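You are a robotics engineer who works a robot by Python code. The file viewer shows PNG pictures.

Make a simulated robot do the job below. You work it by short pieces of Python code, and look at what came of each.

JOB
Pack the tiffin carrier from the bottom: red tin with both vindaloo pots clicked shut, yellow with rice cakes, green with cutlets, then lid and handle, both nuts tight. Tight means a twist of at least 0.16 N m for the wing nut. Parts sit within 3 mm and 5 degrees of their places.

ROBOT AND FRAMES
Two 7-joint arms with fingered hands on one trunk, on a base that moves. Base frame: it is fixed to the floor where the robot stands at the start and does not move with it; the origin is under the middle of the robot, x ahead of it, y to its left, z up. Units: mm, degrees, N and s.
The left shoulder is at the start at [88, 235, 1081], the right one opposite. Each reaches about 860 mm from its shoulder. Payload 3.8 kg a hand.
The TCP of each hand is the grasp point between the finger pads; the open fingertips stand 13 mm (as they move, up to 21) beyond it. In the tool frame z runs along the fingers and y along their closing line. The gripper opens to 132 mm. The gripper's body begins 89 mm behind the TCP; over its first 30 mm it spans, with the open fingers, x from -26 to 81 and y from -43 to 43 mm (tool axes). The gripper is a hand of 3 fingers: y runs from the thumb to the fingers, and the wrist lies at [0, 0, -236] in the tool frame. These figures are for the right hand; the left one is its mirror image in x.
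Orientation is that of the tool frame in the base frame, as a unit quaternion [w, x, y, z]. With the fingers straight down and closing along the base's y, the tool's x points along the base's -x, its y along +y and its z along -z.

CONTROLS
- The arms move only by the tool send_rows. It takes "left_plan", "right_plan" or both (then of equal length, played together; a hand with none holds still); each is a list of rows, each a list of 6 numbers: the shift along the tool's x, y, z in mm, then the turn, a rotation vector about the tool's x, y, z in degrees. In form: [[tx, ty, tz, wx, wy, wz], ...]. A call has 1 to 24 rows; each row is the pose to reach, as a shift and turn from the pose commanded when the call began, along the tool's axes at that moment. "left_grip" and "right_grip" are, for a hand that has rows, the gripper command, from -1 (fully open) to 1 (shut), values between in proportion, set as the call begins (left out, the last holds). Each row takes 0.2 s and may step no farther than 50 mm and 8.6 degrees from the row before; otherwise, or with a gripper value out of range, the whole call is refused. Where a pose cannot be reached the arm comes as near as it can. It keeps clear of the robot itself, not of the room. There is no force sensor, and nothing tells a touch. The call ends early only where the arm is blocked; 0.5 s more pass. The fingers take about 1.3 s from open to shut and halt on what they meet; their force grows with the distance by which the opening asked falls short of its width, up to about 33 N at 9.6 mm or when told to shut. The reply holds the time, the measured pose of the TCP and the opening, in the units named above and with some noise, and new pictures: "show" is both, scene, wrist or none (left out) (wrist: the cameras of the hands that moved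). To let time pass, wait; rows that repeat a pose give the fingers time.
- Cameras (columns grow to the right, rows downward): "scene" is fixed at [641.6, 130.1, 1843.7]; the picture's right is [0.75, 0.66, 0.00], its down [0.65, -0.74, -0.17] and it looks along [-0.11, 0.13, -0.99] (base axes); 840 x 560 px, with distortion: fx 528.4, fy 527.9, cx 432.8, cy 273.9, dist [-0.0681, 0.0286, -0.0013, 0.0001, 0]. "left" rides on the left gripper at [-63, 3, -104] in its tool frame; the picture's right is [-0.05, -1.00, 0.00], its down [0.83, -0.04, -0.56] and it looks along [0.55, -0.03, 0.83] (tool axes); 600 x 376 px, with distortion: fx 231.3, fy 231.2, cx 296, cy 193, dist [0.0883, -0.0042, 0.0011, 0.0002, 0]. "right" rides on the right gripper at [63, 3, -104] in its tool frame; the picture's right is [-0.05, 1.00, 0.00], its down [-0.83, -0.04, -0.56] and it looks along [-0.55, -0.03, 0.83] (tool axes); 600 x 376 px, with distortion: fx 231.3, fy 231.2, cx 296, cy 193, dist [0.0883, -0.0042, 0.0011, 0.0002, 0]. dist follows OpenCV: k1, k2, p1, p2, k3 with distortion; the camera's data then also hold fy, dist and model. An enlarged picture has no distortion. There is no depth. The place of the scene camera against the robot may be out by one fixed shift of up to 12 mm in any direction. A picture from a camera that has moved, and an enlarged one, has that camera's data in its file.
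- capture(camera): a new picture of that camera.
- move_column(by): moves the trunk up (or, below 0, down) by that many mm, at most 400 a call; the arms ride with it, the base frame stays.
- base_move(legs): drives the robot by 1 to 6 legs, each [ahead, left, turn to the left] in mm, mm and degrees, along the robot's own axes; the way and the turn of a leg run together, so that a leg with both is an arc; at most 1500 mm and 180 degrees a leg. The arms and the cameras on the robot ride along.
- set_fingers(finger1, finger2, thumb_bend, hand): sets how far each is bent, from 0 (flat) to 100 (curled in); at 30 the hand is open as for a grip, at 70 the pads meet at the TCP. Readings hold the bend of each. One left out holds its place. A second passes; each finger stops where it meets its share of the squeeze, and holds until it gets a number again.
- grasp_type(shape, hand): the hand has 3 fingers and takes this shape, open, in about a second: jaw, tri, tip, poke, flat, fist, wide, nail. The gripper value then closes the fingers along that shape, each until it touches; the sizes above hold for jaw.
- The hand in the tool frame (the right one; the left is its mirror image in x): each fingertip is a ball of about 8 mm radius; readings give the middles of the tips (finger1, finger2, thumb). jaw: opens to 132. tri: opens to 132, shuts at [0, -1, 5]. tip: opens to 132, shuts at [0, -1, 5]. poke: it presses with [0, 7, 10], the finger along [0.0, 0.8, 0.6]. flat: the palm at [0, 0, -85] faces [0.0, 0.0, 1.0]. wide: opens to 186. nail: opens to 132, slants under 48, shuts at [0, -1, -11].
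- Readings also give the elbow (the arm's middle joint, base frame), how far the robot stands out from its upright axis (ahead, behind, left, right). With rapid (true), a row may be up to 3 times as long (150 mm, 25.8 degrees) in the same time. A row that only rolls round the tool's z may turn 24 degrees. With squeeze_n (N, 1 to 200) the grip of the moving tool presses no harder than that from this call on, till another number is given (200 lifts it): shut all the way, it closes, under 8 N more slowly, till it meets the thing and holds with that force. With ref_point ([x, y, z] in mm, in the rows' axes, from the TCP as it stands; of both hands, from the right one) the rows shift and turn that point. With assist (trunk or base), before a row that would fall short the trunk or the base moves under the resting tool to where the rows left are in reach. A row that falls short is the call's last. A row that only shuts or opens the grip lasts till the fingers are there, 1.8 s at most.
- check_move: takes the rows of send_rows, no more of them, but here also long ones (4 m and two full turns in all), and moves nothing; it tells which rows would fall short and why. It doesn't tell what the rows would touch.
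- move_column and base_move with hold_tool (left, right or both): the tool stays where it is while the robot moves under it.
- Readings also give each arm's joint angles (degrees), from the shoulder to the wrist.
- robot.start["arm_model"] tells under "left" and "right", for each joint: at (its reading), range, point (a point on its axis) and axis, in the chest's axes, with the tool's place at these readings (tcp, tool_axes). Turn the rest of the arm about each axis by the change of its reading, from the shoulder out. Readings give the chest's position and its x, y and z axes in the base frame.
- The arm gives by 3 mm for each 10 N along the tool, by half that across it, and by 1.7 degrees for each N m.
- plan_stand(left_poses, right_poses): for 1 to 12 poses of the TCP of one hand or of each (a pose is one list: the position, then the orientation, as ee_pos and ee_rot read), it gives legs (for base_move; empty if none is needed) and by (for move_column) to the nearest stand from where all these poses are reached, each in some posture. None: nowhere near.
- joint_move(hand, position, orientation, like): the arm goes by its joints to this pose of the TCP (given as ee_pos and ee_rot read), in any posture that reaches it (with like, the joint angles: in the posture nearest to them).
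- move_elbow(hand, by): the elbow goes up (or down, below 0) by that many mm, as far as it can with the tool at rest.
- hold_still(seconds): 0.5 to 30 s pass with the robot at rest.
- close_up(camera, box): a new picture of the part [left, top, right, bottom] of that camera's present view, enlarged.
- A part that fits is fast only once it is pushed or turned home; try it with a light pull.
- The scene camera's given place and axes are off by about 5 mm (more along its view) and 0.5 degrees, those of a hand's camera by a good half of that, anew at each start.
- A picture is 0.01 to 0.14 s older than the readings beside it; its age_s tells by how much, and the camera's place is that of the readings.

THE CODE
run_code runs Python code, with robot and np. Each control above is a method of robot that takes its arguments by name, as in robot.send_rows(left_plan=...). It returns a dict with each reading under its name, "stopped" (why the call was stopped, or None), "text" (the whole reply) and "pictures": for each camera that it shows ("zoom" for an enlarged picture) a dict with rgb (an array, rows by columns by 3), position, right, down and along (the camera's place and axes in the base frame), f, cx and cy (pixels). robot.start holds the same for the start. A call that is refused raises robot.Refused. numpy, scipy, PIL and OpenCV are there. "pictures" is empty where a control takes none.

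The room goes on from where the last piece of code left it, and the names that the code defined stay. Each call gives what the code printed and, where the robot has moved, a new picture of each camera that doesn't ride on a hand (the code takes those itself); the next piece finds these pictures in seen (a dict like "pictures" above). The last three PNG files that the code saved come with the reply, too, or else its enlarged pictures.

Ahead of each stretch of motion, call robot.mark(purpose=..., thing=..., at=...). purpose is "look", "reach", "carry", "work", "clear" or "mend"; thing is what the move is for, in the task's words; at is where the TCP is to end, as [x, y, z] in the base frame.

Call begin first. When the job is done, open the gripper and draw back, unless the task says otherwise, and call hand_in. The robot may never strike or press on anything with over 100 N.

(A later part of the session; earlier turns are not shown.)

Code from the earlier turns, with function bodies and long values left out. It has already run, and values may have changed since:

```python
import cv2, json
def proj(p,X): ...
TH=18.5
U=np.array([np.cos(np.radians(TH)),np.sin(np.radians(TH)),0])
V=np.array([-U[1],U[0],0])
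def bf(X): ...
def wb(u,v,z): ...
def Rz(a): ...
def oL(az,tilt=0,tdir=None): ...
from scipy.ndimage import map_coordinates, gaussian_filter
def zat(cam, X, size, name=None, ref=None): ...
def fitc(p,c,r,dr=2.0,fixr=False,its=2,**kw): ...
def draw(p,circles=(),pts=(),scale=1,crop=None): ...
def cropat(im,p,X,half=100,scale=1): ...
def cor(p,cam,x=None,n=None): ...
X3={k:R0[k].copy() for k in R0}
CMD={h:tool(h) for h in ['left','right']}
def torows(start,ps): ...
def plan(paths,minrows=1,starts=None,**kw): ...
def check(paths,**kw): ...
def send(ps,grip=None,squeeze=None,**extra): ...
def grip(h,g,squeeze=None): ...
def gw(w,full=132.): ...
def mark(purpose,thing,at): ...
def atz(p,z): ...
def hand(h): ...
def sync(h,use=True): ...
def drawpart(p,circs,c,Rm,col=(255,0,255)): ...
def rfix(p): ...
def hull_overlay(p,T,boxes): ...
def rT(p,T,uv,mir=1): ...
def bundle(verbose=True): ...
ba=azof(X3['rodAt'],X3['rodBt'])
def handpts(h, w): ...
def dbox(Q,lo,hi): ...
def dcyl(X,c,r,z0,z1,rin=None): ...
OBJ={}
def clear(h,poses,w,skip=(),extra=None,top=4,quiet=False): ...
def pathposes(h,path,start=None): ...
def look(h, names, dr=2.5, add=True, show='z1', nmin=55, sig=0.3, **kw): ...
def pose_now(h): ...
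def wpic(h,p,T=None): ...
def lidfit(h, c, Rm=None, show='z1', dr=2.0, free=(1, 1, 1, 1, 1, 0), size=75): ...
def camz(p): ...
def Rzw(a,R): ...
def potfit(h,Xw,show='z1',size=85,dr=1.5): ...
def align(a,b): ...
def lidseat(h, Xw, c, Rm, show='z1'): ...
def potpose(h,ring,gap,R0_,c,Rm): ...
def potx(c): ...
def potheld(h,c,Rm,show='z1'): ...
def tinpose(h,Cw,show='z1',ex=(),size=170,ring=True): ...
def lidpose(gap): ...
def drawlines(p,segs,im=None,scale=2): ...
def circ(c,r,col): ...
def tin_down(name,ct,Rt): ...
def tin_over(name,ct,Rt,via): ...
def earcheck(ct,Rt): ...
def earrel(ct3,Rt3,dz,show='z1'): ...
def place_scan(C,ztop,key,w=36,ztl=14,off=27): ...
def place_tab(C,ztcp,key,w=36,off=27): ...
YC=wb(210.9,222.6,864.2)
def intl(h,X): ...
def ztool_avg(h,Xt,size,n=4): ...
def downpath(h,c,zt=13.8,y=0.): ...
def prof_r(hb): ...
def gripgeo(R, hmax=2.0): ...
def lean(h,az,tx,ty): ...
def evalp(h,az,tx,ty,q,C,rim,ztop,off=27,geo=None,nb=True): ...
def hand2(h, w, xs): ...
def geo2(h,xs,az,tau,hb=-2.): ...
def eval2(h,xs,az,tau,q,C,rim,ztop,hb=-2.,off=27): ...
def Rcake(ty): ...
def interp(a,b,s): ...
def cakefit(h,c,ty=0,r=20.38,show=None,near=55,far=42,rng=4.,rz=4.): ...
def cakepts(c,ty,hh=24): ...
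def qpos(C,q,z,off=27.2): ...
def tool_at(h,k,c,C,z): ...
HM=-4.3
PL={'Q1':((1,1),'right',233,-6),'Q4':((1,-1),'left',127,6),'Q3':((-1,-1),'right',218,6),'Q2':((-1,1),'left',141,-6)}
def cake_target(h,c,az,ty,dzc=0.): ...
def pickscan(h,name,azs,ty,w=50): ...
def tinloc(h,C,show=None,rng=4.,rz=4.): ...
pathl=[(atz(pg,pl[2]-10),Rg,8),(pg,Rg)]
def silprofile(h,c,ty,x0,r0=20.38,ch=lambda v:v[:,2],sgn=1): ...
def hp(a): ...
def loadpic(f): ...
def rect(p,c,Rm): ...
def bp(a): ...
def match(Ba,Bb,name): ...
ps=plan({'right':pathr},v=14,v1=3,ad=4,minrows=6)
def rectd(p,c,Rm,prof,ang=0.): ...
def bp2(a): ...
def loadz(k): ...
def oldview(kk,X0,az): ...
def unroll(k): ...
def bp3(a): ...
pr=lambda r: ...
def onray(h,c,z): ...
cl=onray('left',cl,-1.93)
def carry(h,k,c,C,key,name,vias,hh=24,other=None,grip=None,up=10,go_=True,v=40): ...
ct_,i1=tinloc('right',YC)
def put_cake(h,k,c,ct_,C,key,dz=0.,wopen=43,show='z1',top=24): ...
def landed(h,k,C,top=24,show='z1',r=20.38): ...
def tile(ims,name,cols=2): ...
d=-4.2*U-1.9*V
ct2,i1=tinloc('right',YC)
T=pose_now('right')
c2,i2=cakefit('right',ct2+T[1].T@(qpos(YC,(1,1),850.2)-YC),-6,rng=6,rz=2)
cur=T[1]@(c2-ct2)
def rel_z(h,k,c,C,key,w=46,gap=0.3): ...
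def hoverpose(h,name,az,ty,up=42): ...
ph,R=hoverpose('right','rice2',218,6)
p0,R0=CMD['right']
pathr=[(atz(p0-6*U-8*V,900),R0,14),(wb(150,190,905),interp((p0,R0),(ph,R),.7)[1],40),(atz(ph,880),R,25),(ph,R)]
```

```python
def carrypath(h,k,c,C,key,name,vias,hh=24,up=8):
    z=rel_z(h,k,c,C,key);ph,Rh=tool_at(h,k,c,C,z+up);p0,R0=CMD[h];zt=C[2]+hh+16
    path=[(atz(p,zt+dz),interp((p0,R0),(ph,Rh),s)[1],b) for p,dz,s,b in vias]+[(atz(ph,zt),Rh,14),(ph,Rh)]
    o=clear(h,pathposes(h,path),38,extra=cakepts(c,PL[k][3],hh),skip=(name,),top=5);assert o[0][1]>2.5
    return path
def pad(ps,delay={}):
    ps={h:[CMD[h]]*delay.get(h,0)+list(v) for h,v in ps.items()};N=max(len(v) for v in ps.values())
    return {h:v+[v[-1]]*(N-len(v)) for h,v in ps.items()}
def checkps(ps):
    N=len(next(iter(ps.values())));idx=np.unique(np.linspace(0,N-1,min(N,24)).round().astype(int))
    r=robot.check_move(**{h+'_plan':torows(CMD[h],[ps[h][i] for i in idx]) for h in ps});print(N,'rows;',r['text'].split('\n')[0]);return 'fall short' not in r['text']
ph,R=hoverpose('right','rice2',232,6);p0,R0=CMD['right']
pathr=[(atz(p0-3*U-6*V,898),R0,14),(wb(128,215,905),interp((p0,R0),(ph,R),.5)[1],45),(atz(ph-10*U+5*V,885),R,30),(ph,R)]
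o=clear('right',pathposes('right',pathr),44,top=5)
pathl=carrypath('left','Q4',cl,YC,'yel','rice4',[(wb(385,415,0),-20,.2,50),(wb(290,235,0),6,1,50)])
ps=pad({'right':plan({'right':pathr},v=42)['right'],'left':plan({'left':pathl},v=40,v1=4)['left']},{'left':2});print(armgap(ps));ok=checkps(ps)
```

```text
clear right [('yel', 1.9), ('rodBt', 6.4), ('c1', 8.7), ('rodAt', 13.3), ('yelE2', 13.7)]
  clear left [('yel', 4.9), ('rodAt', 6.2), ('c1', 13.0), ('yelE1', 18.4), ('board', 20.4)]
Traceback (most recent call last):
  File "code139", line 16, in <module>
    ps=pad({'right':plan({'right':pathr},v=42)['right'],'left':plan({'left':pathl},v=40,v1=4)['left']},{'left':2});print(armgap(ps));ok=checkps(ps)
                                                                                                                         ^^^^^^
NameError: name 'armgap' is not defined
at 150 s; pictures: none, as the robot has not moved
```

```python
def armgap(ps):
    out=[]
    for (pl,Rl),(pr,Rr) in zip(ps['left'],ps['right']):
        A=handpts('left',44);B=handpts('right',44);Xa=pl+A[:,:3]@Rl.T;Xb=pr+B[:,:3]@Rr.T
        out.append((np.linalg.norm(Xa[:,None]-Xb[None],axis=2)-A[:,3][:,None]-B[:,3][None]).min())
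    return np.round(out)
g_=armgap(ps);print(g_);ok=checkps(ps);assert ok and g_.min()>15
mark('carry','rice cake',pathl[-1][0]-[0,0,8])
send(ps);OBJ.pop('rice4',None)
for h in ('left','right'): hand(h);sync(h)
cl2,i2=cakefit('left',cl,6,rng=2.5,rz=3);ct_,i1=tinloc('left',YC);cr,i3=cakefit('right',intl('right',X3['rice2']),6);tile([i1,i2,i3],'z1',2)
T=pose_now('left');cur=T[1]@(cl-ct_);print('rel',np.array([cur@U,cur@V,cur[2]]))
```

```text
[159. 164. 168. 177. 192. 200. 195. 181. 158. 135. 110.  85.  58.  33.  17.  12.  16.  18.]
18 rows; every row is in reach
Traceback (most recent call last):
  File "code140", line 7, in <module>
    g_=armgap(ps);print(g_);ok=checkps(ps);assert ok and g_.min()>15
                                                  ^^^^^^^^^^^^^^^^^^
AssertionError
at 150 s; pictures: scene
```

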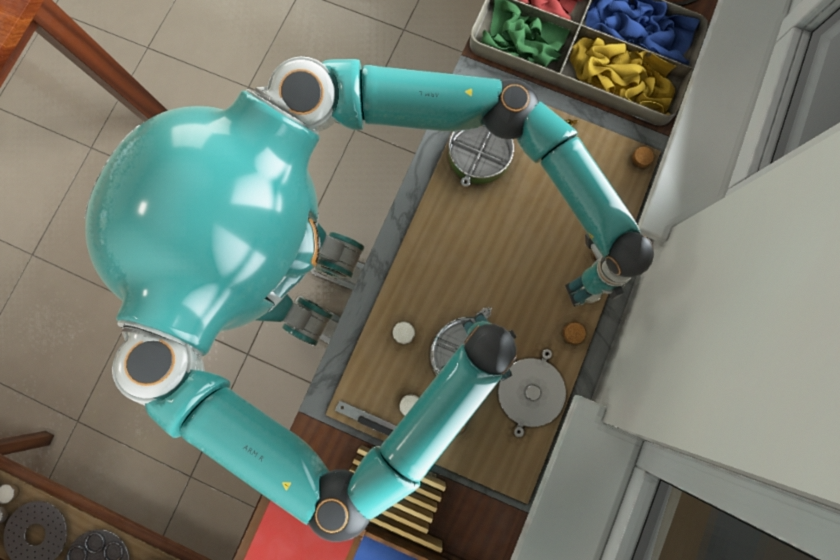

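```python
ph,R=hoverpose('right','rice2',228,-1)
pathr=[(atz(p0-3*U-6*V,898),R0,14),(wb(128,215,905),interp((p0,R0),(ph,R),.5)[1],45),(atz(ph-10*U+5*V,885),R,30),(ph,R)]
o=clear('right',pathposes('right',pathr),44,top=5)
ps=pad({'right':plan({'right':pathr},v=42)['right'],'left':plan({'left':pathl},v=40,v1=4)['left']},{'left':2});g_=armgap(ps);print(g_);ok=checkps(ps);assert ok and g_.min()>20
mark('carry','rice cake',pathl[-1][0]-[0,0,8])
send(ps);OBJ.pop('rice4',None)
for h in ('left','right'): hand(h);sync(h)
cl2,i2=cakefit('left',cl,6,rng=2.5,rz=3);ct_,i1=tinloc('left',YC);cr,i3=cakefit('right',intl('right',X3['rice2']),-1);tile([i1,i2,i3],'z1',2)
T=pose_now('left');cur=T[1]@(cl-ct_);print('rel',np.array([cur@U,cur@V,cur[2]]))
```

```text
clear right [('yel', 1.9), ('rodBt', 6.4), ('c1', 8.7), ('yelE2', 13.7), ('rodAt', 22.7)]
[159. 164. 169. 180. 196. 206. 204. 192. 172. 151. 128. 102.  75.  51.  35.  30.  34.  37.]
18 rows; every row is in reach
right at [148.6  86.  823. ] err [ 0.89 -0.38 -0.13] [ 0.22 -0.09  0.5 ] w 36.1 q [97.7, 66.8, -67.7, 120.8, 87.4, -87.0, -64.1]
left at [237.6 196.5 875.4] err [-0.69 -0.56 -0.5 ] [-0.01  0.12 -0.23] w 36.7 q [115.5, 35.1, -72.7, 86.3, -90.0, 86.9, 115.3]
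left clock 153.8 w 36.7 bend [59.0, 59.0, 59.0] [[-12.1, 26.4, 5.4], [11.6, 26.6, 4.9], [0.0, -26.0, 3.5]]
left cam [0.16 0.2  0.45] read [-0.69 -0.56 -0.5 ] rot [ 0.07  0.15 -0.22]
right clock 153.8 w 36.1 bend [59.0, 59.0, 59.0] [[12.5, 26.5, 4.9], [-11.9, 26.4, 4.5], [0.2, -27.6, 4.6]]
right cam [ 0.66 -0.21  0.15] read [ 0.89 -0.38 -0.13] rot [ 0.13 -0.08  0.43]
  fit [(53, 51, -0.0), (50, 49, -0.01)]
  cake left in tool [ 0.91  1.37 -2.51] board [237.63 195.41 878.5 ]
  fit [(91, 64, -0.01)]
  tin in tool [-37.54   5.73   7.71] board shift [ 0.95 -0.01  0.23]
  fit [(60, 60, -0.0), (50, 50, -0.0)]
  cake right in tool [ 1.17  3.   41.41] board [145.61  88.21 781.67]
rel [ 26.04 -27.43  13.53]
at 154 s; pictures: scene, z1.png
```

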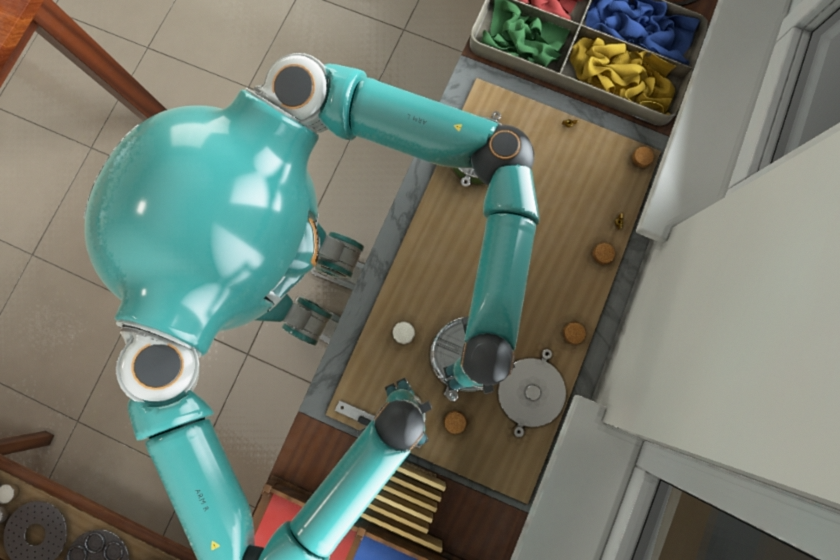

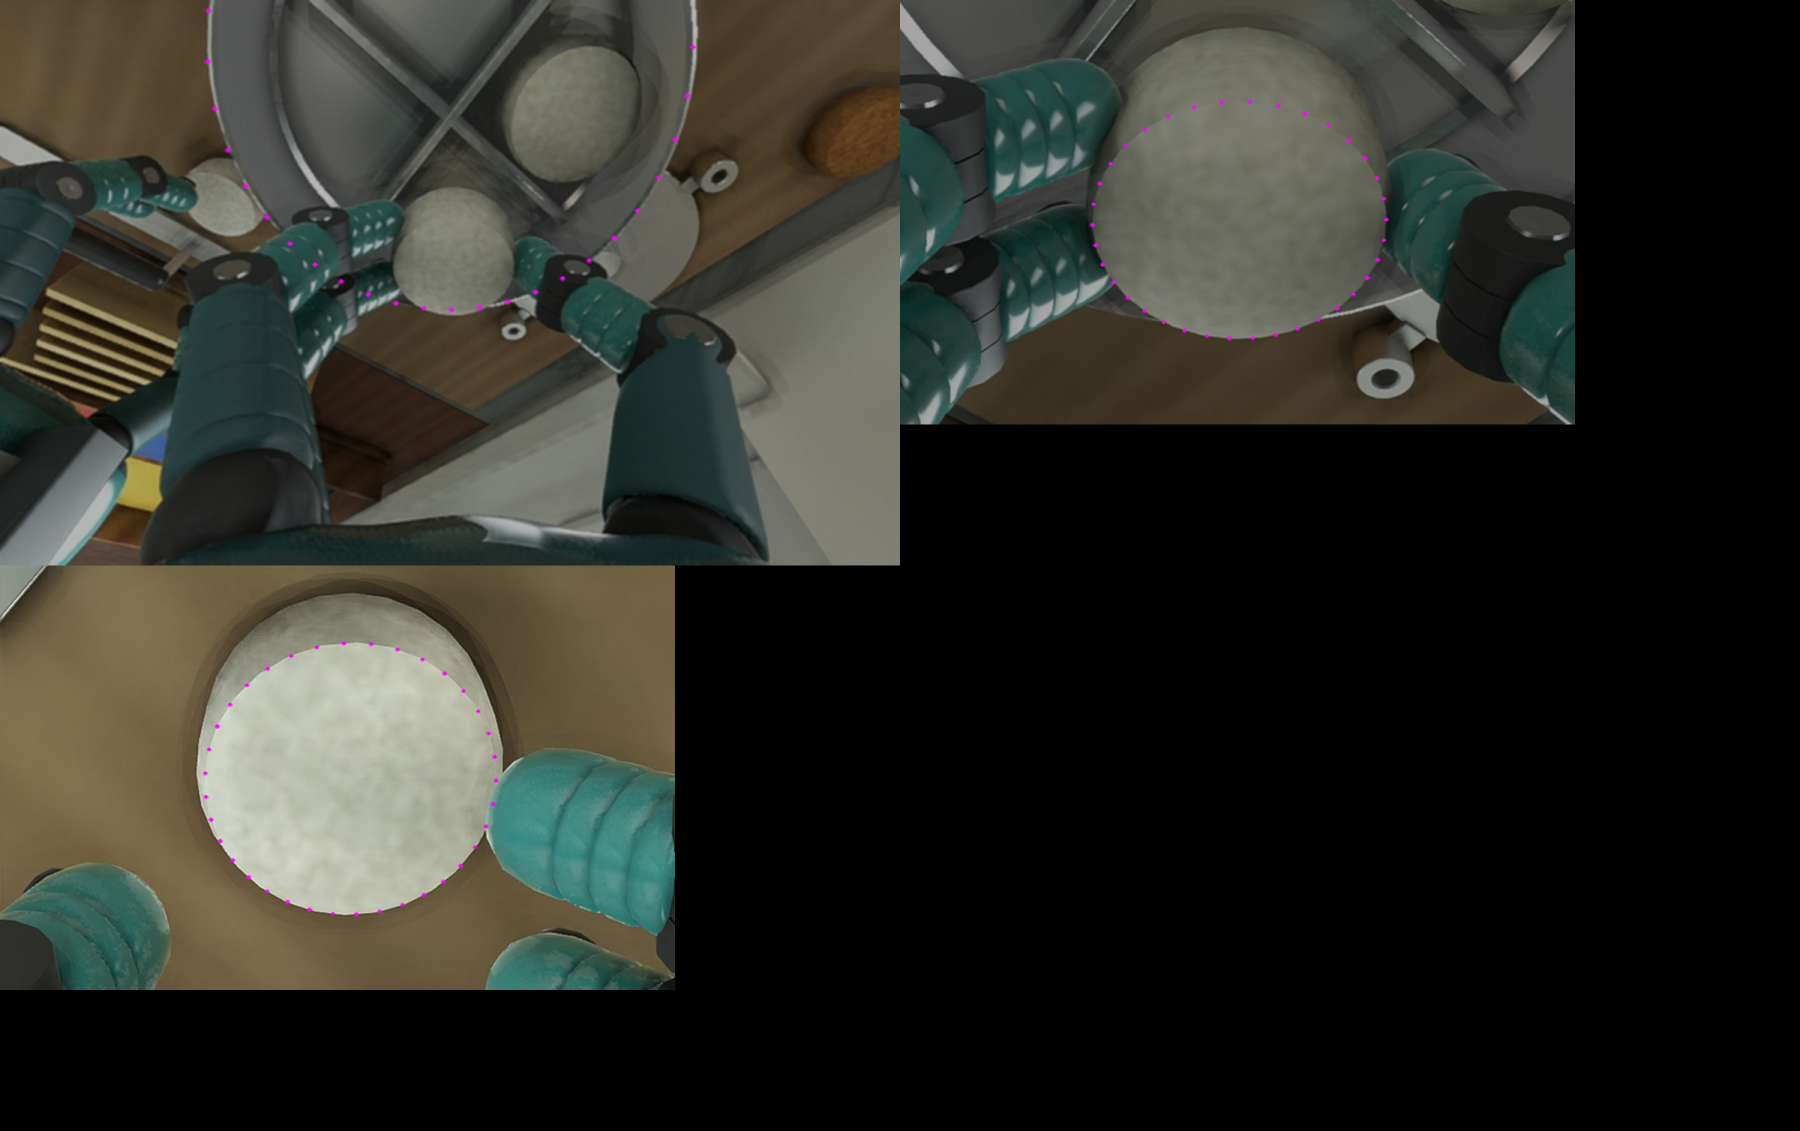

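```python
def put_rows(h,k,c,ct_,C,key,off=26.9,gain=0.75,dz=0.):
    z=rel_z(h,k,c,C,key)+dz;T=pose_now(h);cur=T[1]@(c-ct_);d=(qpos(C,PL[k][0],z,off)-C-cur)*[gain,gain,1];print('move',np.array([d@U,d@V,d[2]]))
    p0,R0=CMD[h];return [(p0+d*[.6,.6,.3],R0),(p0+d*[1,1,.7],R0),(p0+d*[1,1,.92],R0),(p0+d,R0)]
def relpos(h,c,C):
    ct2,i1=tinloc(h,C);T=pose_now(h);cur=T[1]@(c-ct2);v=np.array([cur@U,cur@V,cur[2]]);print('rel',v);return v
pg,Rg,cgr=cake_target('right',cr,232,6,0.3);pathr=[(atz(pg,CMD['right'][0][2]-14),interp(CMD['right'],(pg,Rg),.6)[1],8),(pg,Rg)]
clear('right',pathposes('right',pathr),50,skip=('rice2',))
ps=pad({'right':plan({'right':pathr},v=14,v1=3,ad=4)['right'],'left':put_rows('left','Q4',cl,ct_,YC,'yel')});g_=armgap(ps);print(g_);assert checkps(ps) and g_.min()>15
send(ps,grip={'right':gw(50)});sync('left');sync('right');v=relpos('left',cl,YC)
if np.hypot(v[0]-27,v[1]+27)<1.5:
    grip('left',gw(49,186));hand('left');sync('left');cur=landed('left','Q4',YC)
cr,i3=cakefit('right',cgr,6,show='z2');print(cgr)
```

```text
clear right [('board', 9.7), ('rodAt', 11.1), ('handle', 25.1), ('cut1', 36.3)]
move [ 0.53  0.28 -7.78]
[27. 19. 13. 10.  9.]
5 rows; every row is in reach
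Traceback (most recent call last):
  File "code142", line 8, in <module>
    ps=pad({'right':plan({'right':pathr},v=14,v1=3,ad=4)['right'],'left':put_rows('left','Q4',cl,ct_,YC,'yel')});g_=armgap(ps);print(g_);assert checkps(ps) and g_.min()>15
                                                                                                                                                ^^^^^^^^^^^^^^^^^^^^^^^^^^^
AssertionError
at 154 s; pictures: scene
```

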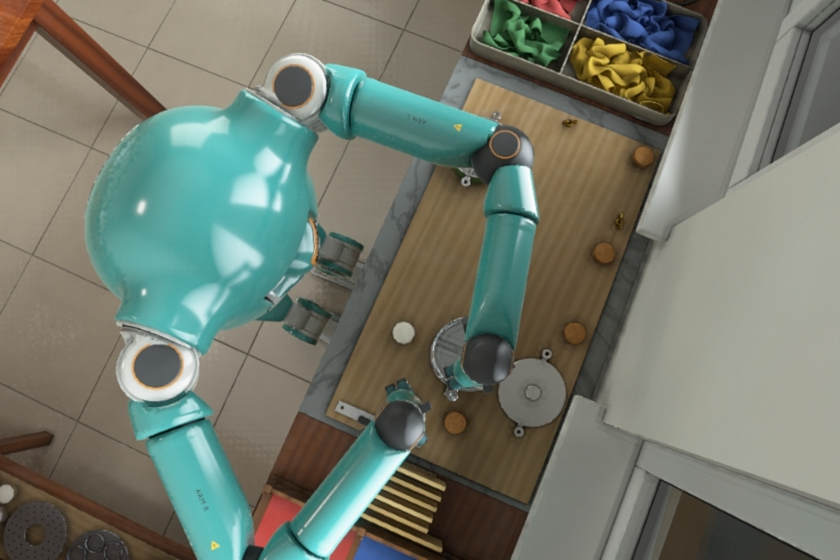

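```python
send({'left':put_rows('left','Q4',cl,ct_,YC,'yel')});sync('left');v=relpos('left',cl,YC)
if np.hypot(v[0]-27,v[1]+27)<1.5:
    grip('left',gw(49,186));hand('left');sync('left');cur=landed('left','Q4',YC)
```

```text
move [ 0.53  0.28 -7.78]
left at [239.8 198.4 868.4] err [0.28 1.55 0.24] [ 0.12  0.15 -0.17] w 36.7 q [114.8, 35.0, -73.0, 86.1, -90.5, 86.3, 115.0]
left cam [-0.78  0.6   1.17] read [0.28 1.55 0.24] rot [ 0.1   0.18 -0.17]
  fit [(103, 59, 0.02)]
  tin in tool [-38.89   6.63   0.61] board shift [-0.32  1.81 -0.29]
rel [ 28.   -28.55   6.55]
at 155 s; pictures: scene, 971_zoom.png
```

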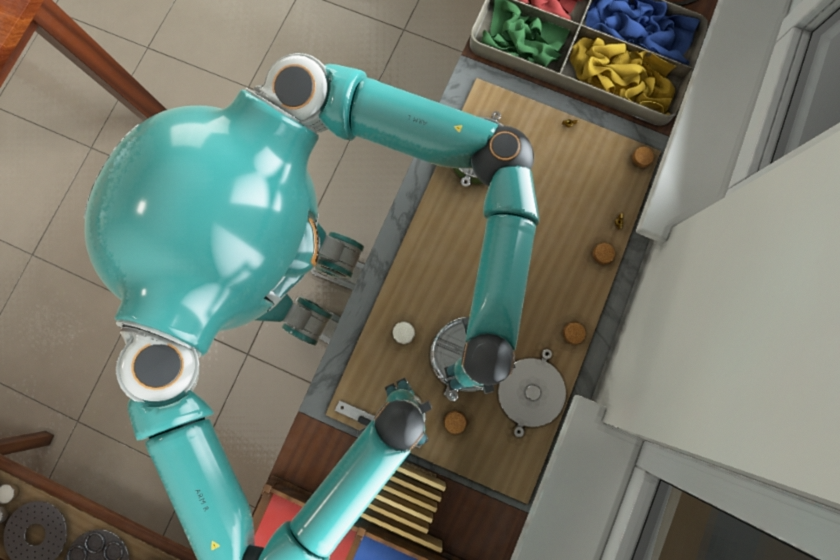

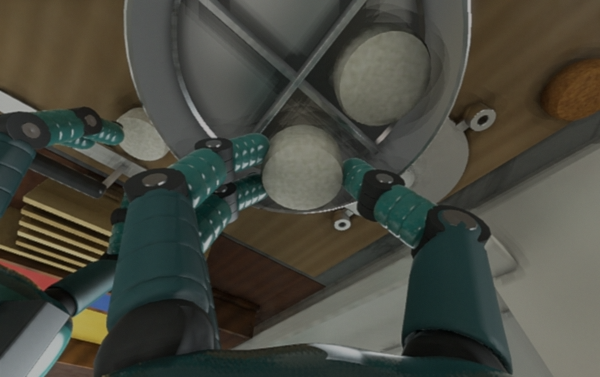

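```python
def crossloc(h,C,show='z1',dz=-28.5,rng=3.,hw=1.05):
    T=pose_now(h);Rw=T[1].T@Rz(TH+ba-90);cw=T[1].T@(np.array(C)+[0,0,dz]-T[0]);z=ztool_avg(h,cw,50,3)
    im=gaussian_filter(z['rgb'].astype(float).sum(2),1.2);gy_,gx_=np.gradient(im);G=np.sqrt(np.hypot(gx_,gy_))
    s=np.r_[np.linspace(-20,-4,30),np.linspace(4,20,30)];off=np.arange(-rng-3,rng+3,.05);c=cw.copy();prof=[]
    for ax in (0,1):
        P=np.zeros((len(off),len(s),3));P[...,ax]=off[:,None];P[...,1-ax]=s[None];uv=proj(z,cw+P.reshape(-1,3)@Rw.T)
        pr=map_coordinates(G,[uv[:,1],uv[:,0]],order=1).reshape(len(off),-1).mean(1);f=lambda x:np.interp(x,off,pr)
        g=np.arange(-rng,rng,.05);sc=f(g-hw)+f(g+hw)+f(g-1.5)*.5+f(g+1.5)*.5;c=c+Rw[:,ax]*g[np.argmax(sc)];prof.append(pr)
    im=cv2.resize(z['rgb'],None,fx=1.5,fy=1.5,interpolation=cv2.INTER_CUBIC);im=(255*(im/255.)**.75).astype(np.uint8)
    for ax in (0,1):
        for o in (-1.5,1.5):
            for t in np.arange(-20,20.1,2.5):
                X=np.zeros(3);X[ax]=o;X[1-ax]=t;q=(proj(z,c+Rw@X)[0]+.5)*1.5-.5;cv2.circle(im,(int(q[0]*16),int(q[1]*16)),20,(255,0,255),-1,cv2.LINE_AA,4)
    c=c-T[1].T@[0,0,dz];d=T[1]@(c-T[1].T@(np.array(C)-T[0]));print('  cross: tin in tool',c,'board shift',np.array([d@U,d@V]))
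    if show: tile([im],show,1)
    return c,im
cc_,_=crossloc('left',YC);T=pose_now('left');cur=T[1]@(cl-cc_);print('rel',np.array([cur@U,cur@V,cur[2]]))
```

```text
cross: tin in tool [-34.79   7.87   0.74] board shift [ 1.14 -2.21]
rel [ 26.55 -24.54   6.26]
at 155 s; pictures: z1.png
```

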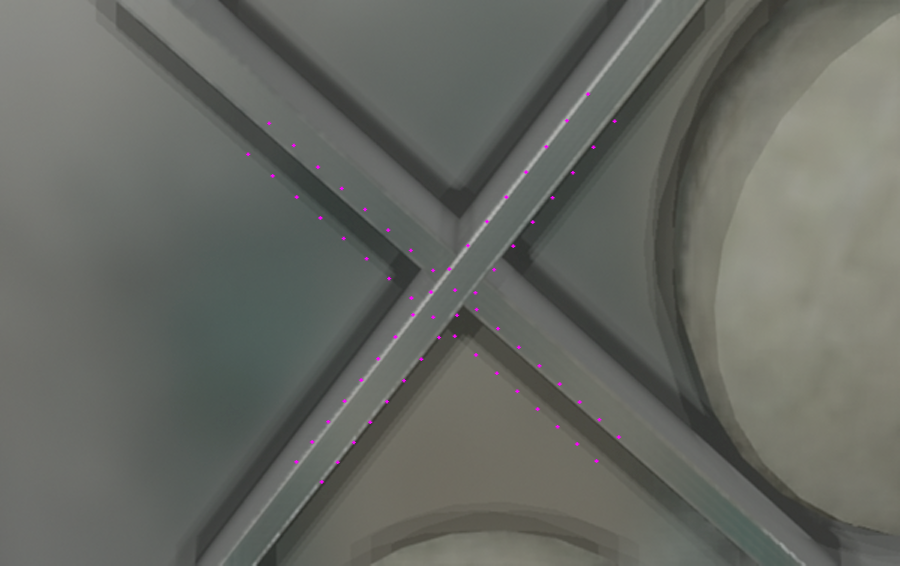

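```python
def crossloc(h,C,show='z1',dz=-28.5,rng=3.):
    T=pose_now(h);Rw=T[1].T@Rz(TH+ba-90);cw=T[1].T@(np.array(C)+[0,0,dz]-T[0]);z=ztool_avg(h,cw,50,3)
    im=np.log(gaussian_filter(z['rgb'].astype(float).sum(2),0.9)+20)
    s=np.r_[np.linspace(-18,-4,30),np.linspace(4,18,30)];off=np.arange(-rng-2,rng+2,.05);c=cw.copy()
    for ax in (0,1):
        sg=np.sign((cw-z['position'])@Rw[:,ax])
        P=np.zeros((len(off),len(s),3));P[...,ax]=off[:,None]*sg;P[...,1-ax]=s[None];uv=proj(z,cw+P.reshape(-1,3)@Rw.T)
        v=map_coordinates(im,[uv[:,1],uv[:,0]],order=1,mode='nearest').reshape(len(off),-1);g=np.median(np.gradient(gaussian_filter(v,(2,0)),axis=0),axis=1)
        g[(off<1.5-rng)|(off>1.5+rng)]=0;c=c+Rw[:,ax]*sg*(off[np.argmin(g)]-1.5)
    im=cv2.resize(z['rgb'],None,fx=1.5,fy=1.5,interpolation=cv2.INTER_CUBIC);im=(255*(im/255.)**.75).astype(np.uint8)
    for ax in (0,1):
        for o in (-1.5,1.5):
            for t in np.arange(-20,20.1,2.5):
                X=np.zeros(3);X[ax]=o;X[1-ax]=t;q=(proj(z,c+Rw@X)[0]+.5)*1.5-.5;cv2.circle(im,(int(q[0]*16),int(q[1]*16)),20,(255,0,255),-1,cv2.LINE_AA,4)
    c=c-T[1].T@[0,0,dz];d=T[1]@(c-T[1].T@(np.array(C)-T[0]));print('  cross: tin in tool',c,'board shift',np.array([d@U,d@V]))
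    if show: tile([im],show,1)
    return c,im
cc_,_=crossloc('left',YC);T=pose_now('left');cur=T[1]@(cl-cc_);print('rel',np.array([cur@U,cur@V,cur[2]]))
```

```text
cross: tin in tool [-36.72   6.53   0.54] board shift [1.05 0.14]
rel [ 26.63 -26.89   6.26]
at 155 s; pictures: z1.png
```

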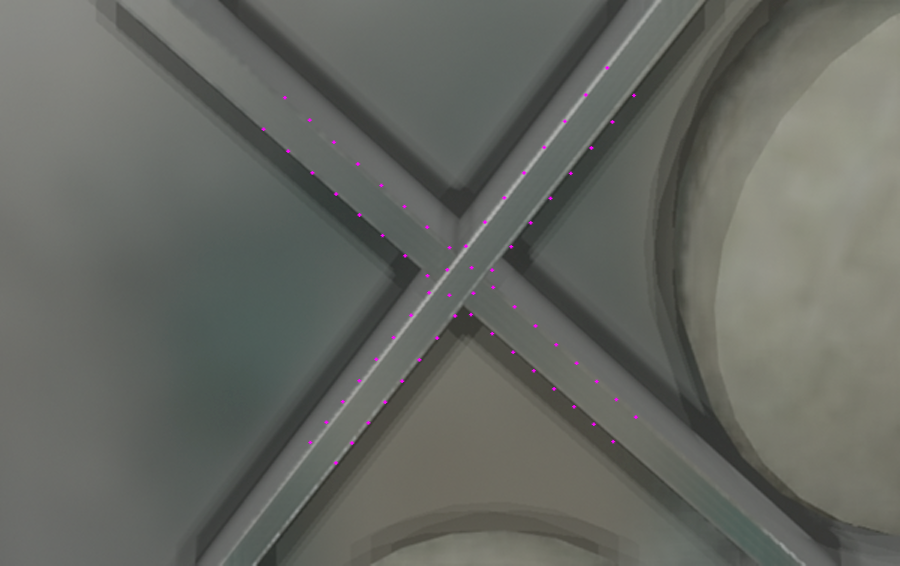

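```python
def landed(h,k,C,top=24,show='z1',r=20.38):
    ct2,i1=crossloc(h,C,show=None);T=pose_now(h);tz,_=tinloc(h,C)
    c2,i2=cakefit(h,ct2+T[1].T@(qpos(C,PL[k][0],C[2]-38+top)-C),PL[k][3],r=r,rng=5,rz=2.5);cur=T[1]@(c2-ct2);print('LANDED',np.array([cur@U,cur@V,(T[1]@(c2-tz))[2]]))
    tile([i1,i2],show,2);return cur
grip('left',gw(49,186));hand('left');sync('left');cur=landed('left','Q4',YC)
```

```text
left at [239.7 198.4 868.6] err [0.23 1.53 0.42] [ 0.09  0.11 -0.13] w 47.4 q [114.9, 35.0, -73.0, 86.2, -90.5, 86.3, 115.1]
left clock 156.2 w 47.4 bend [56.0, 55.0, 56.0] [[-12.5, 32.0, 5.3], [12.7, 31.3, 5.1], [0.4, -32.6, 3.7]]
left cam [-0.91  0.61  1.36] read [0.23 1.53 0.42] rot [ 0.07  0.14 -0.11]
  cross: tin in tool [-36.63   6.37   0.72] board shift [1.2  0.24]
  fit [(97, 72, 0.01)]
  tin in tool [-37.31   7.09   1.16] board shift [ 0.24  0.32 -0.51]
  fit [(60, 60, 0.01), (46, 43, -0.01)]
  cake left in tool [-2.12 -0.49 17.36] board [239.16 198.12 851.11]
LANDED [ 27.06 -24.73 -12.58]
at 156 s; pictures: scene, z1.png
```

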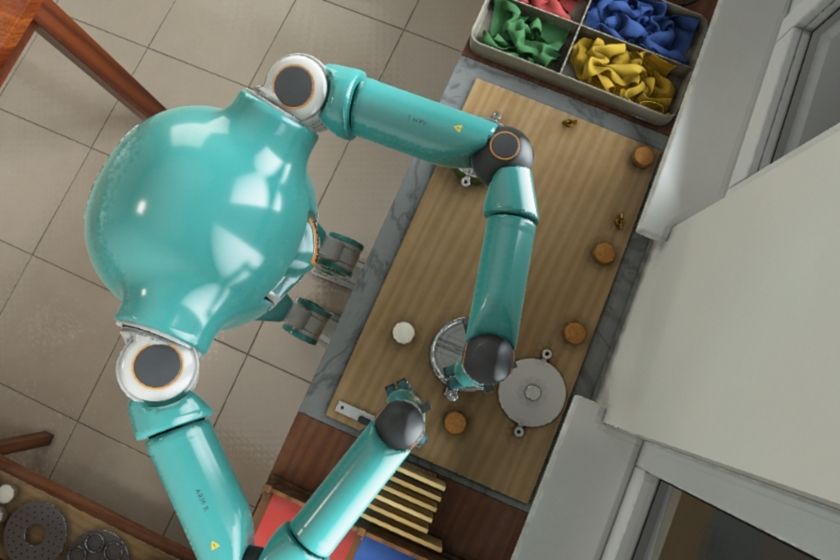

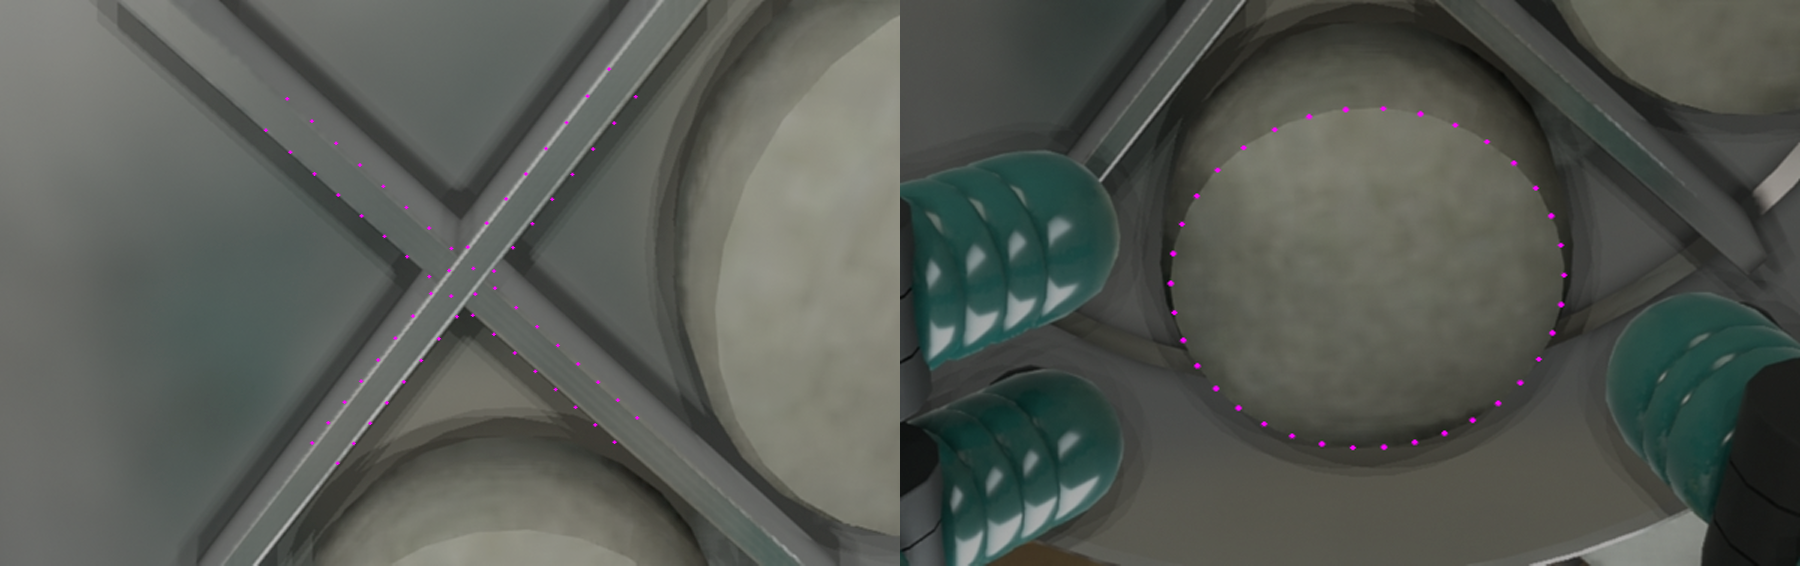

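```python
def cakefit2(h,c,r=20.38,rng=4.,rz=0.,show=None,size=62):
    # any upright cake at a known depth; arcs taken from the real view direction
    T=pose_now(h);Rm=T[1].T;z=ztool_avg(h,np.array(c)+[0,0,4],size,2);o=np.array(z['position']);vd=T[1]@(o-c);a=np.degrees(np.arctan2(vd[1],vd[0]))
    im=gaussian_filter(z['rgb'].astype(float),(1.6,1.6,0));gy,gx=np.gradient(im,axis=(0,1));G=np.minimum(np.sqrt((gx**2+gy**2).sum(2)),3.0)
    A=np.radians(np.linspace(a-85,a+85,70));ring=np.c_[r*np.cos(A),r*np.sin(A),0*A]@Rm.T
    g=np.arange(-rng,rng+.01,.3);C=np.array([np.array(c)+Rm@[dx,dy,0] for dx in g for dy in g])
    uv=proj(z,(C[:,None]+ring[None]).reshape(-1,3));c1=C[np.argmax(np.sqrt(map_coordinates(G,[uv[:,1],uv[:,0]],order=1)).reshape(len(C),-1).mean(1))]
    return c1,cv2.resize(drawpart(z,[(z,(0,0,0),r,{})],c1,Rm),None,fx=1.5,fy=1.5,interpolation=cv2.INTER_CUBIC)
def tinrel(h,c,cc_): d=pose_now(h)[1]@(c-cc_);return np.array([d@U,d@V,d[2]])
cc_,_=crossloc('left',YC,show=None);T=pose_now('left');ims=[]
for dz in (-12.5,-14):
    for uv in ((29,27.6),(27.3,-25)):
        c,im=cakefit2('left',cc_+T[1].T@(uv[0]*U+uv[1]*V+[0,0,dz]),rng=2.5);print(dz,tinrel('left',c,cc_));ims.append(im)
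tile(ims[:2],'z1',2)
PROF=np.array([(0,2),(16,2),(20.4,0),(21.9,-4),(21.9,-18)])
def dcake(X,c):
    q=np.c_[np.hypot(X[:,0]-c[0],X[:,1]-c[1]),X[:,2]-c[2]];d=np.full(len(q),1e9)
    for a,b in zip(PROF[:-1],PROF[1:]):
        t=np.clip((q-a)@(b-a)/((b-a)@(b-a)),0,1);d=np.minimum(d,np.linalg.norm(q-a-t[:,None]*(b-a),axis=1))
    inside=(q[:,0]<21.9)&(q[:,1]<np.interp(q[:,0],PROF[:4,0],PROF[:4,1]));return np.where(inside,-d,d)
cA=YC+27.3*U-25*V-[0,0,13];cB=YC+29*U+27.6*V-[0,0,13];w=26;H=handpts('left',w);tip=H[44];print(tip)
res=[]
for az in range(85,140,6):
  for beta in range(105,135,5):
    for hb in (0,1.5,3):
        R=lean('left',az,0,3);b=cA+(float(prof_r(np.array(hb)))+0.1)*(np.cos(np.radians(beta))*U+np.sin(np.radians(beta))*V)+[0,0,hb];p=b-R@tip[:3];X=p+H[:,:3]@R.T
        dA=dcake(X,cA)-H[:,3];dB=(dcake(X,cB)-H[:,3]).min();o=dict(clear('left',[(p,R),(p+[0,0,30],R)],w,quiet=True))
        res.append((az,beta,hb,dA[45:].min(),dA[:44].min(),dB,o['yel'],min(o['rodAt'],o['rodBt'])))
res=np.array(res)
for beta in range(105,135,5):
    o=res[(res[:,1]==beta)&(res[:,3]>0)];print(o[np.argsort(-o[:,5])][:2].round(1).tolist())
```

```text
cross: tin in tool [-36.63   6.37   0.72] board shift [1.2  0.24]
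-12.5 [ 28.4   28.96 -12.5 ]
-12.5 [ 26.98 -24.68 -12.5 ]
-14 [ 28.69  28.87 -14.  ]
-14 [ 27.17 -25.06 -14.  ]
[ -0.  -21.5   5.    8. ]
[[85.0, 105.0, 3.0, 0.0, 25.4, -0.6, 12.6, 5.7], [91.0, 105.0, 3.0, 0.3, 23.0, -0.8, 13.5, 6.1]]
[[91.0, 110.0, 3.0, 0.1, 25.0, 0.3, 11.6, 6.6], [97.0, 110.0, 3.0, 0.3, 22.6, 0.0, 12.2, 9.8]]
[[97.0, 115.0, 3.0, 0.1, 24.6, 1.1, 10.1, 11.2], [103.0, 115.0, 3.0, 0.4, 22.2, 0.7, 9.4, 16.6]]
[[103.0, 120.0, 3.0, 0.1, 24.3, 1.9, 7.1, 18.3], [109.0, 120.0, 3.0, 0.4, 21.8, 1.4, 6.3, 24.9]]
[[109.0, 125.0, 3.0, 0.2, 23.9, 2.5, 4.1, 26.9], [115.0, 125.0, 3.0, 0.5, 21.4, 2.1, 3.3, 34.0]]
[[115.0, 130.0, 3.0, 0.2, 23.5, 3.2, 1.2, 36.1], [121.0, 130.0, 3.0, 0.5, 21.0, 2.8, 0.3, 37.6]]
at 156 s; pictures: z1.png
```

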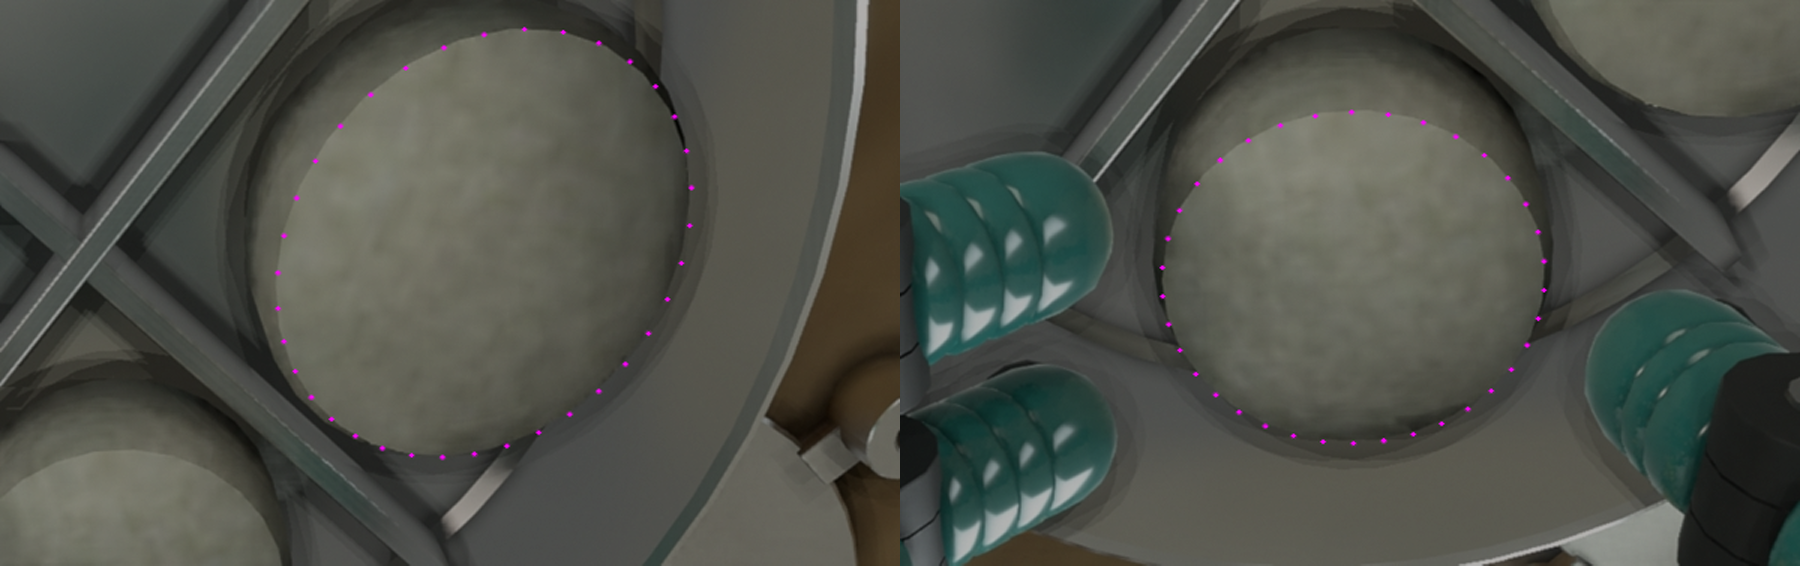

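```python
OBJ['c4']=(qpos(YC,(1,-1),0,26),22,826,853,None)
p0,R0=CMD['left'];ph=atz(X3['gr'],850);Rh=oL(130.4)
pathl=[(atz(p0+4*V+2*U,900),R0,14),(wb(285,262,925),R0,45),(wb(255,400,925),Rh,70),(atz(ph,905),Rh,40),(ph,Rh)]
clear('left',pathposes('left',pathl),48,top=5)
pg,Rg,cgr=cake_target('right',cr,232,6,0.3);pathr=[(atz(pg,CMD['right'][0][2]-14),interp(CMD['right'],(pg,Rg),.6)[1],8),(pg,Rg)]
psl=plan({'left':pathl},v=44)['left'];print([bf(p).round(0).tolist() for p,R in psl])
k=next(i for i,(p,R) in enumerate(psl) if bf(p)[1]>385)
clear('left',psl[k:],152,top=4)
ps=pad({'left':psl,'right':plan({'right':pathr},v=14,v1=3,ad=4)['right']},{'right':k+2});g_=armgap(ps);print(k,g_);assert checkps(ps) and g_.min()>20
```

```text
clear left [('yel', -0.1), ('rodBt', 3.6), ('c4', 5.6), ('rodAt', 6.0), ('yelE1', 11.6)]
[[240.0, 199.0, 880.0], [242.0, 202.0, 895.0], [248.0, 210.0, 904.0], [259.0, 226.0, 910.0], [272.0, 249.0, 918.0], [278.0, 273.0, 923.0], [276.0, 303.0, 925.0], [268.0, 340.0, 925.0], [255.0, 381.0, 924.0], [237.0, 419.0, 923.0], [213.0, 455.0, 920.0], [187.0, 489.0, 917.0], [161.0, 523.0, 915.0], [136.0, 555.0, 912.0], [116.0, 582.0, 909.0], [99.0, 604.0, 908.0], [87.0, 620.0, 902.0], [80.0, 630.0, 890.0], [76.0, 634.0, 873.0], [76.0, 634.0, 858.0], [76.0, 634.0, 850.0]]
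  clear left [('rodBt', 47.5), ('gr', 47.6), ('grE1', 67.9), ('grE2', 75.0)]
9 [ 37.  36.  43.  62.  87. 111. 136. 167. 202. 236. 270. 298. 326. 354. 380. 401. 418. 427. 432. 433. 433.]
21 rows; every row is in reach
at 156 s; pictures: scene
```

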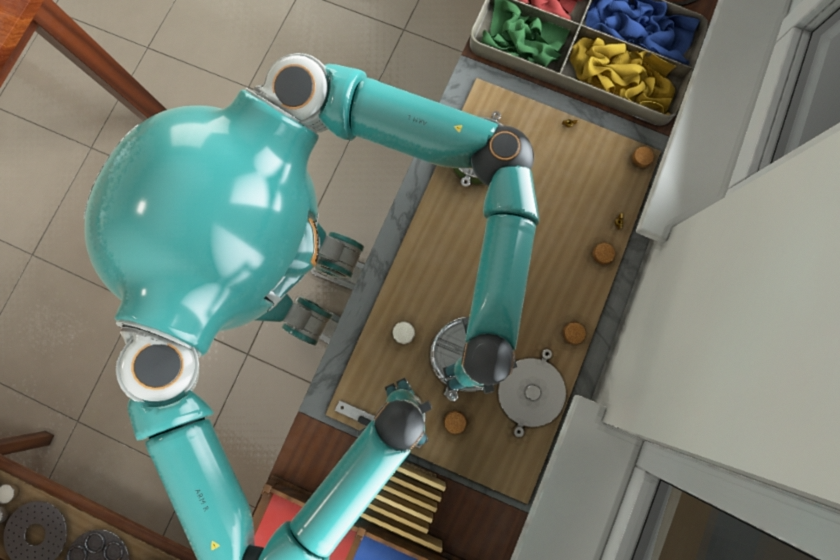

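```python
pathl=[(atz(p0+4*V+3*U,900),R0,14),(wb(300,262,925),R0,45),(wb(265,410,925),Rh,70),(wb(150,555,925),Rh)]
o=clear('left',pathposes('left',pathl),48,top=5)
ps=pad({'left':plan({'left':pathl},v=44)['left'],'right':plan({'right':pathr},v=14,v1=3,ad=4)['right']},{'right':6});g_=armgap(ps);assert checkps(ps) and g_.min()>20
mark('reach','rice cake',pg)
send(ps,grip={'right':gw(50)});sync('left');sync('right');cr,i3=cakefit('right',cgr,6,show='z2');print(cgr)
def scenetin(C,top=24,show='z1',ks=((1,1),(1,-1),(-1,-1),(-1,1)),r=21.9):
    zs=[cor(zat('scene',C,175),'scene') for i in range(3)];z=dict(zs[0]);z['rgb']=np.mean([q['rgb'] for q in zs],0).astype(np.uint8)
    f=fitc(z,C,67.9,2.5,its=3,n=200);print('rim',bf(f['c']),round(f['r'],2),f['n']);circ=[(f['c'],f['r'])];out={}
    for q in ks:
        g=fitc(z,qpos(f['c'],q,C[2]-37.5+top-4),r,4,its=4,pol=-1);d=g['c']-f['c'];out[q]=np.array([d@U,d@V]);print(q,out[q],round(g['r'],2),g['n']);circ.append((g['c'],g['r']))
    tile([cv2.resize(cropat(draw(z,circ),z,C,270),None,fx=2.2,fy=2.2,interpolation=cv2.INTER_CUBIC)],show,1);return out
_=scenetin(YC,ks=((1,1),(1,-1)))
```

```text
clear left [('yel', -0.1), ('c4', 5.6), ('rodAt', 6.0), ('yelE1', 11.6), ('c1', 15.9)]
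17 rows; every row is in reach
left at [147.7 555.3 925.2] err [-2.22 -0.47  0.2 ] [-0.25 -0.05  0.14] w 48.1 q [102.2, 97.4, -63.5, 122.0, -74.7, 90.3, 93.2]
right at [147.2  88.1 781.3] err [ 0.74  0.18 -0.07] [-0.1  -0.04 -0.16] w 49.8 q [98.0, 60.5, -73.9, 115.1, 85.7, -89.2, -67.1]
left cam [-1.93 -0.46  0.62] read [-2.22 -0.47  0.2 ] rot [-0.23 -0.08  0.15]
right cam [ 1.28 -1.07  1.24] read [ 0.74  0.18 -0.07] rot [-0.04 -0.04 -0.23]
  fit [(60, 60, -0.0), (50, 50, -0.01)]
  cake right in tool [0.38 0.13 0.14] board [146.45  87.58 781.49]
[ 0.58  0.99 -0.52]
rim [211.27 223.92 864.2 ] 68.08 170
(1, 1) [29.46 28.62] 20.57 90
(1, -1) [ 28.19 -25.51] 20.57 90
at 160 s; pictures: scene, z2.png, z1.png
```

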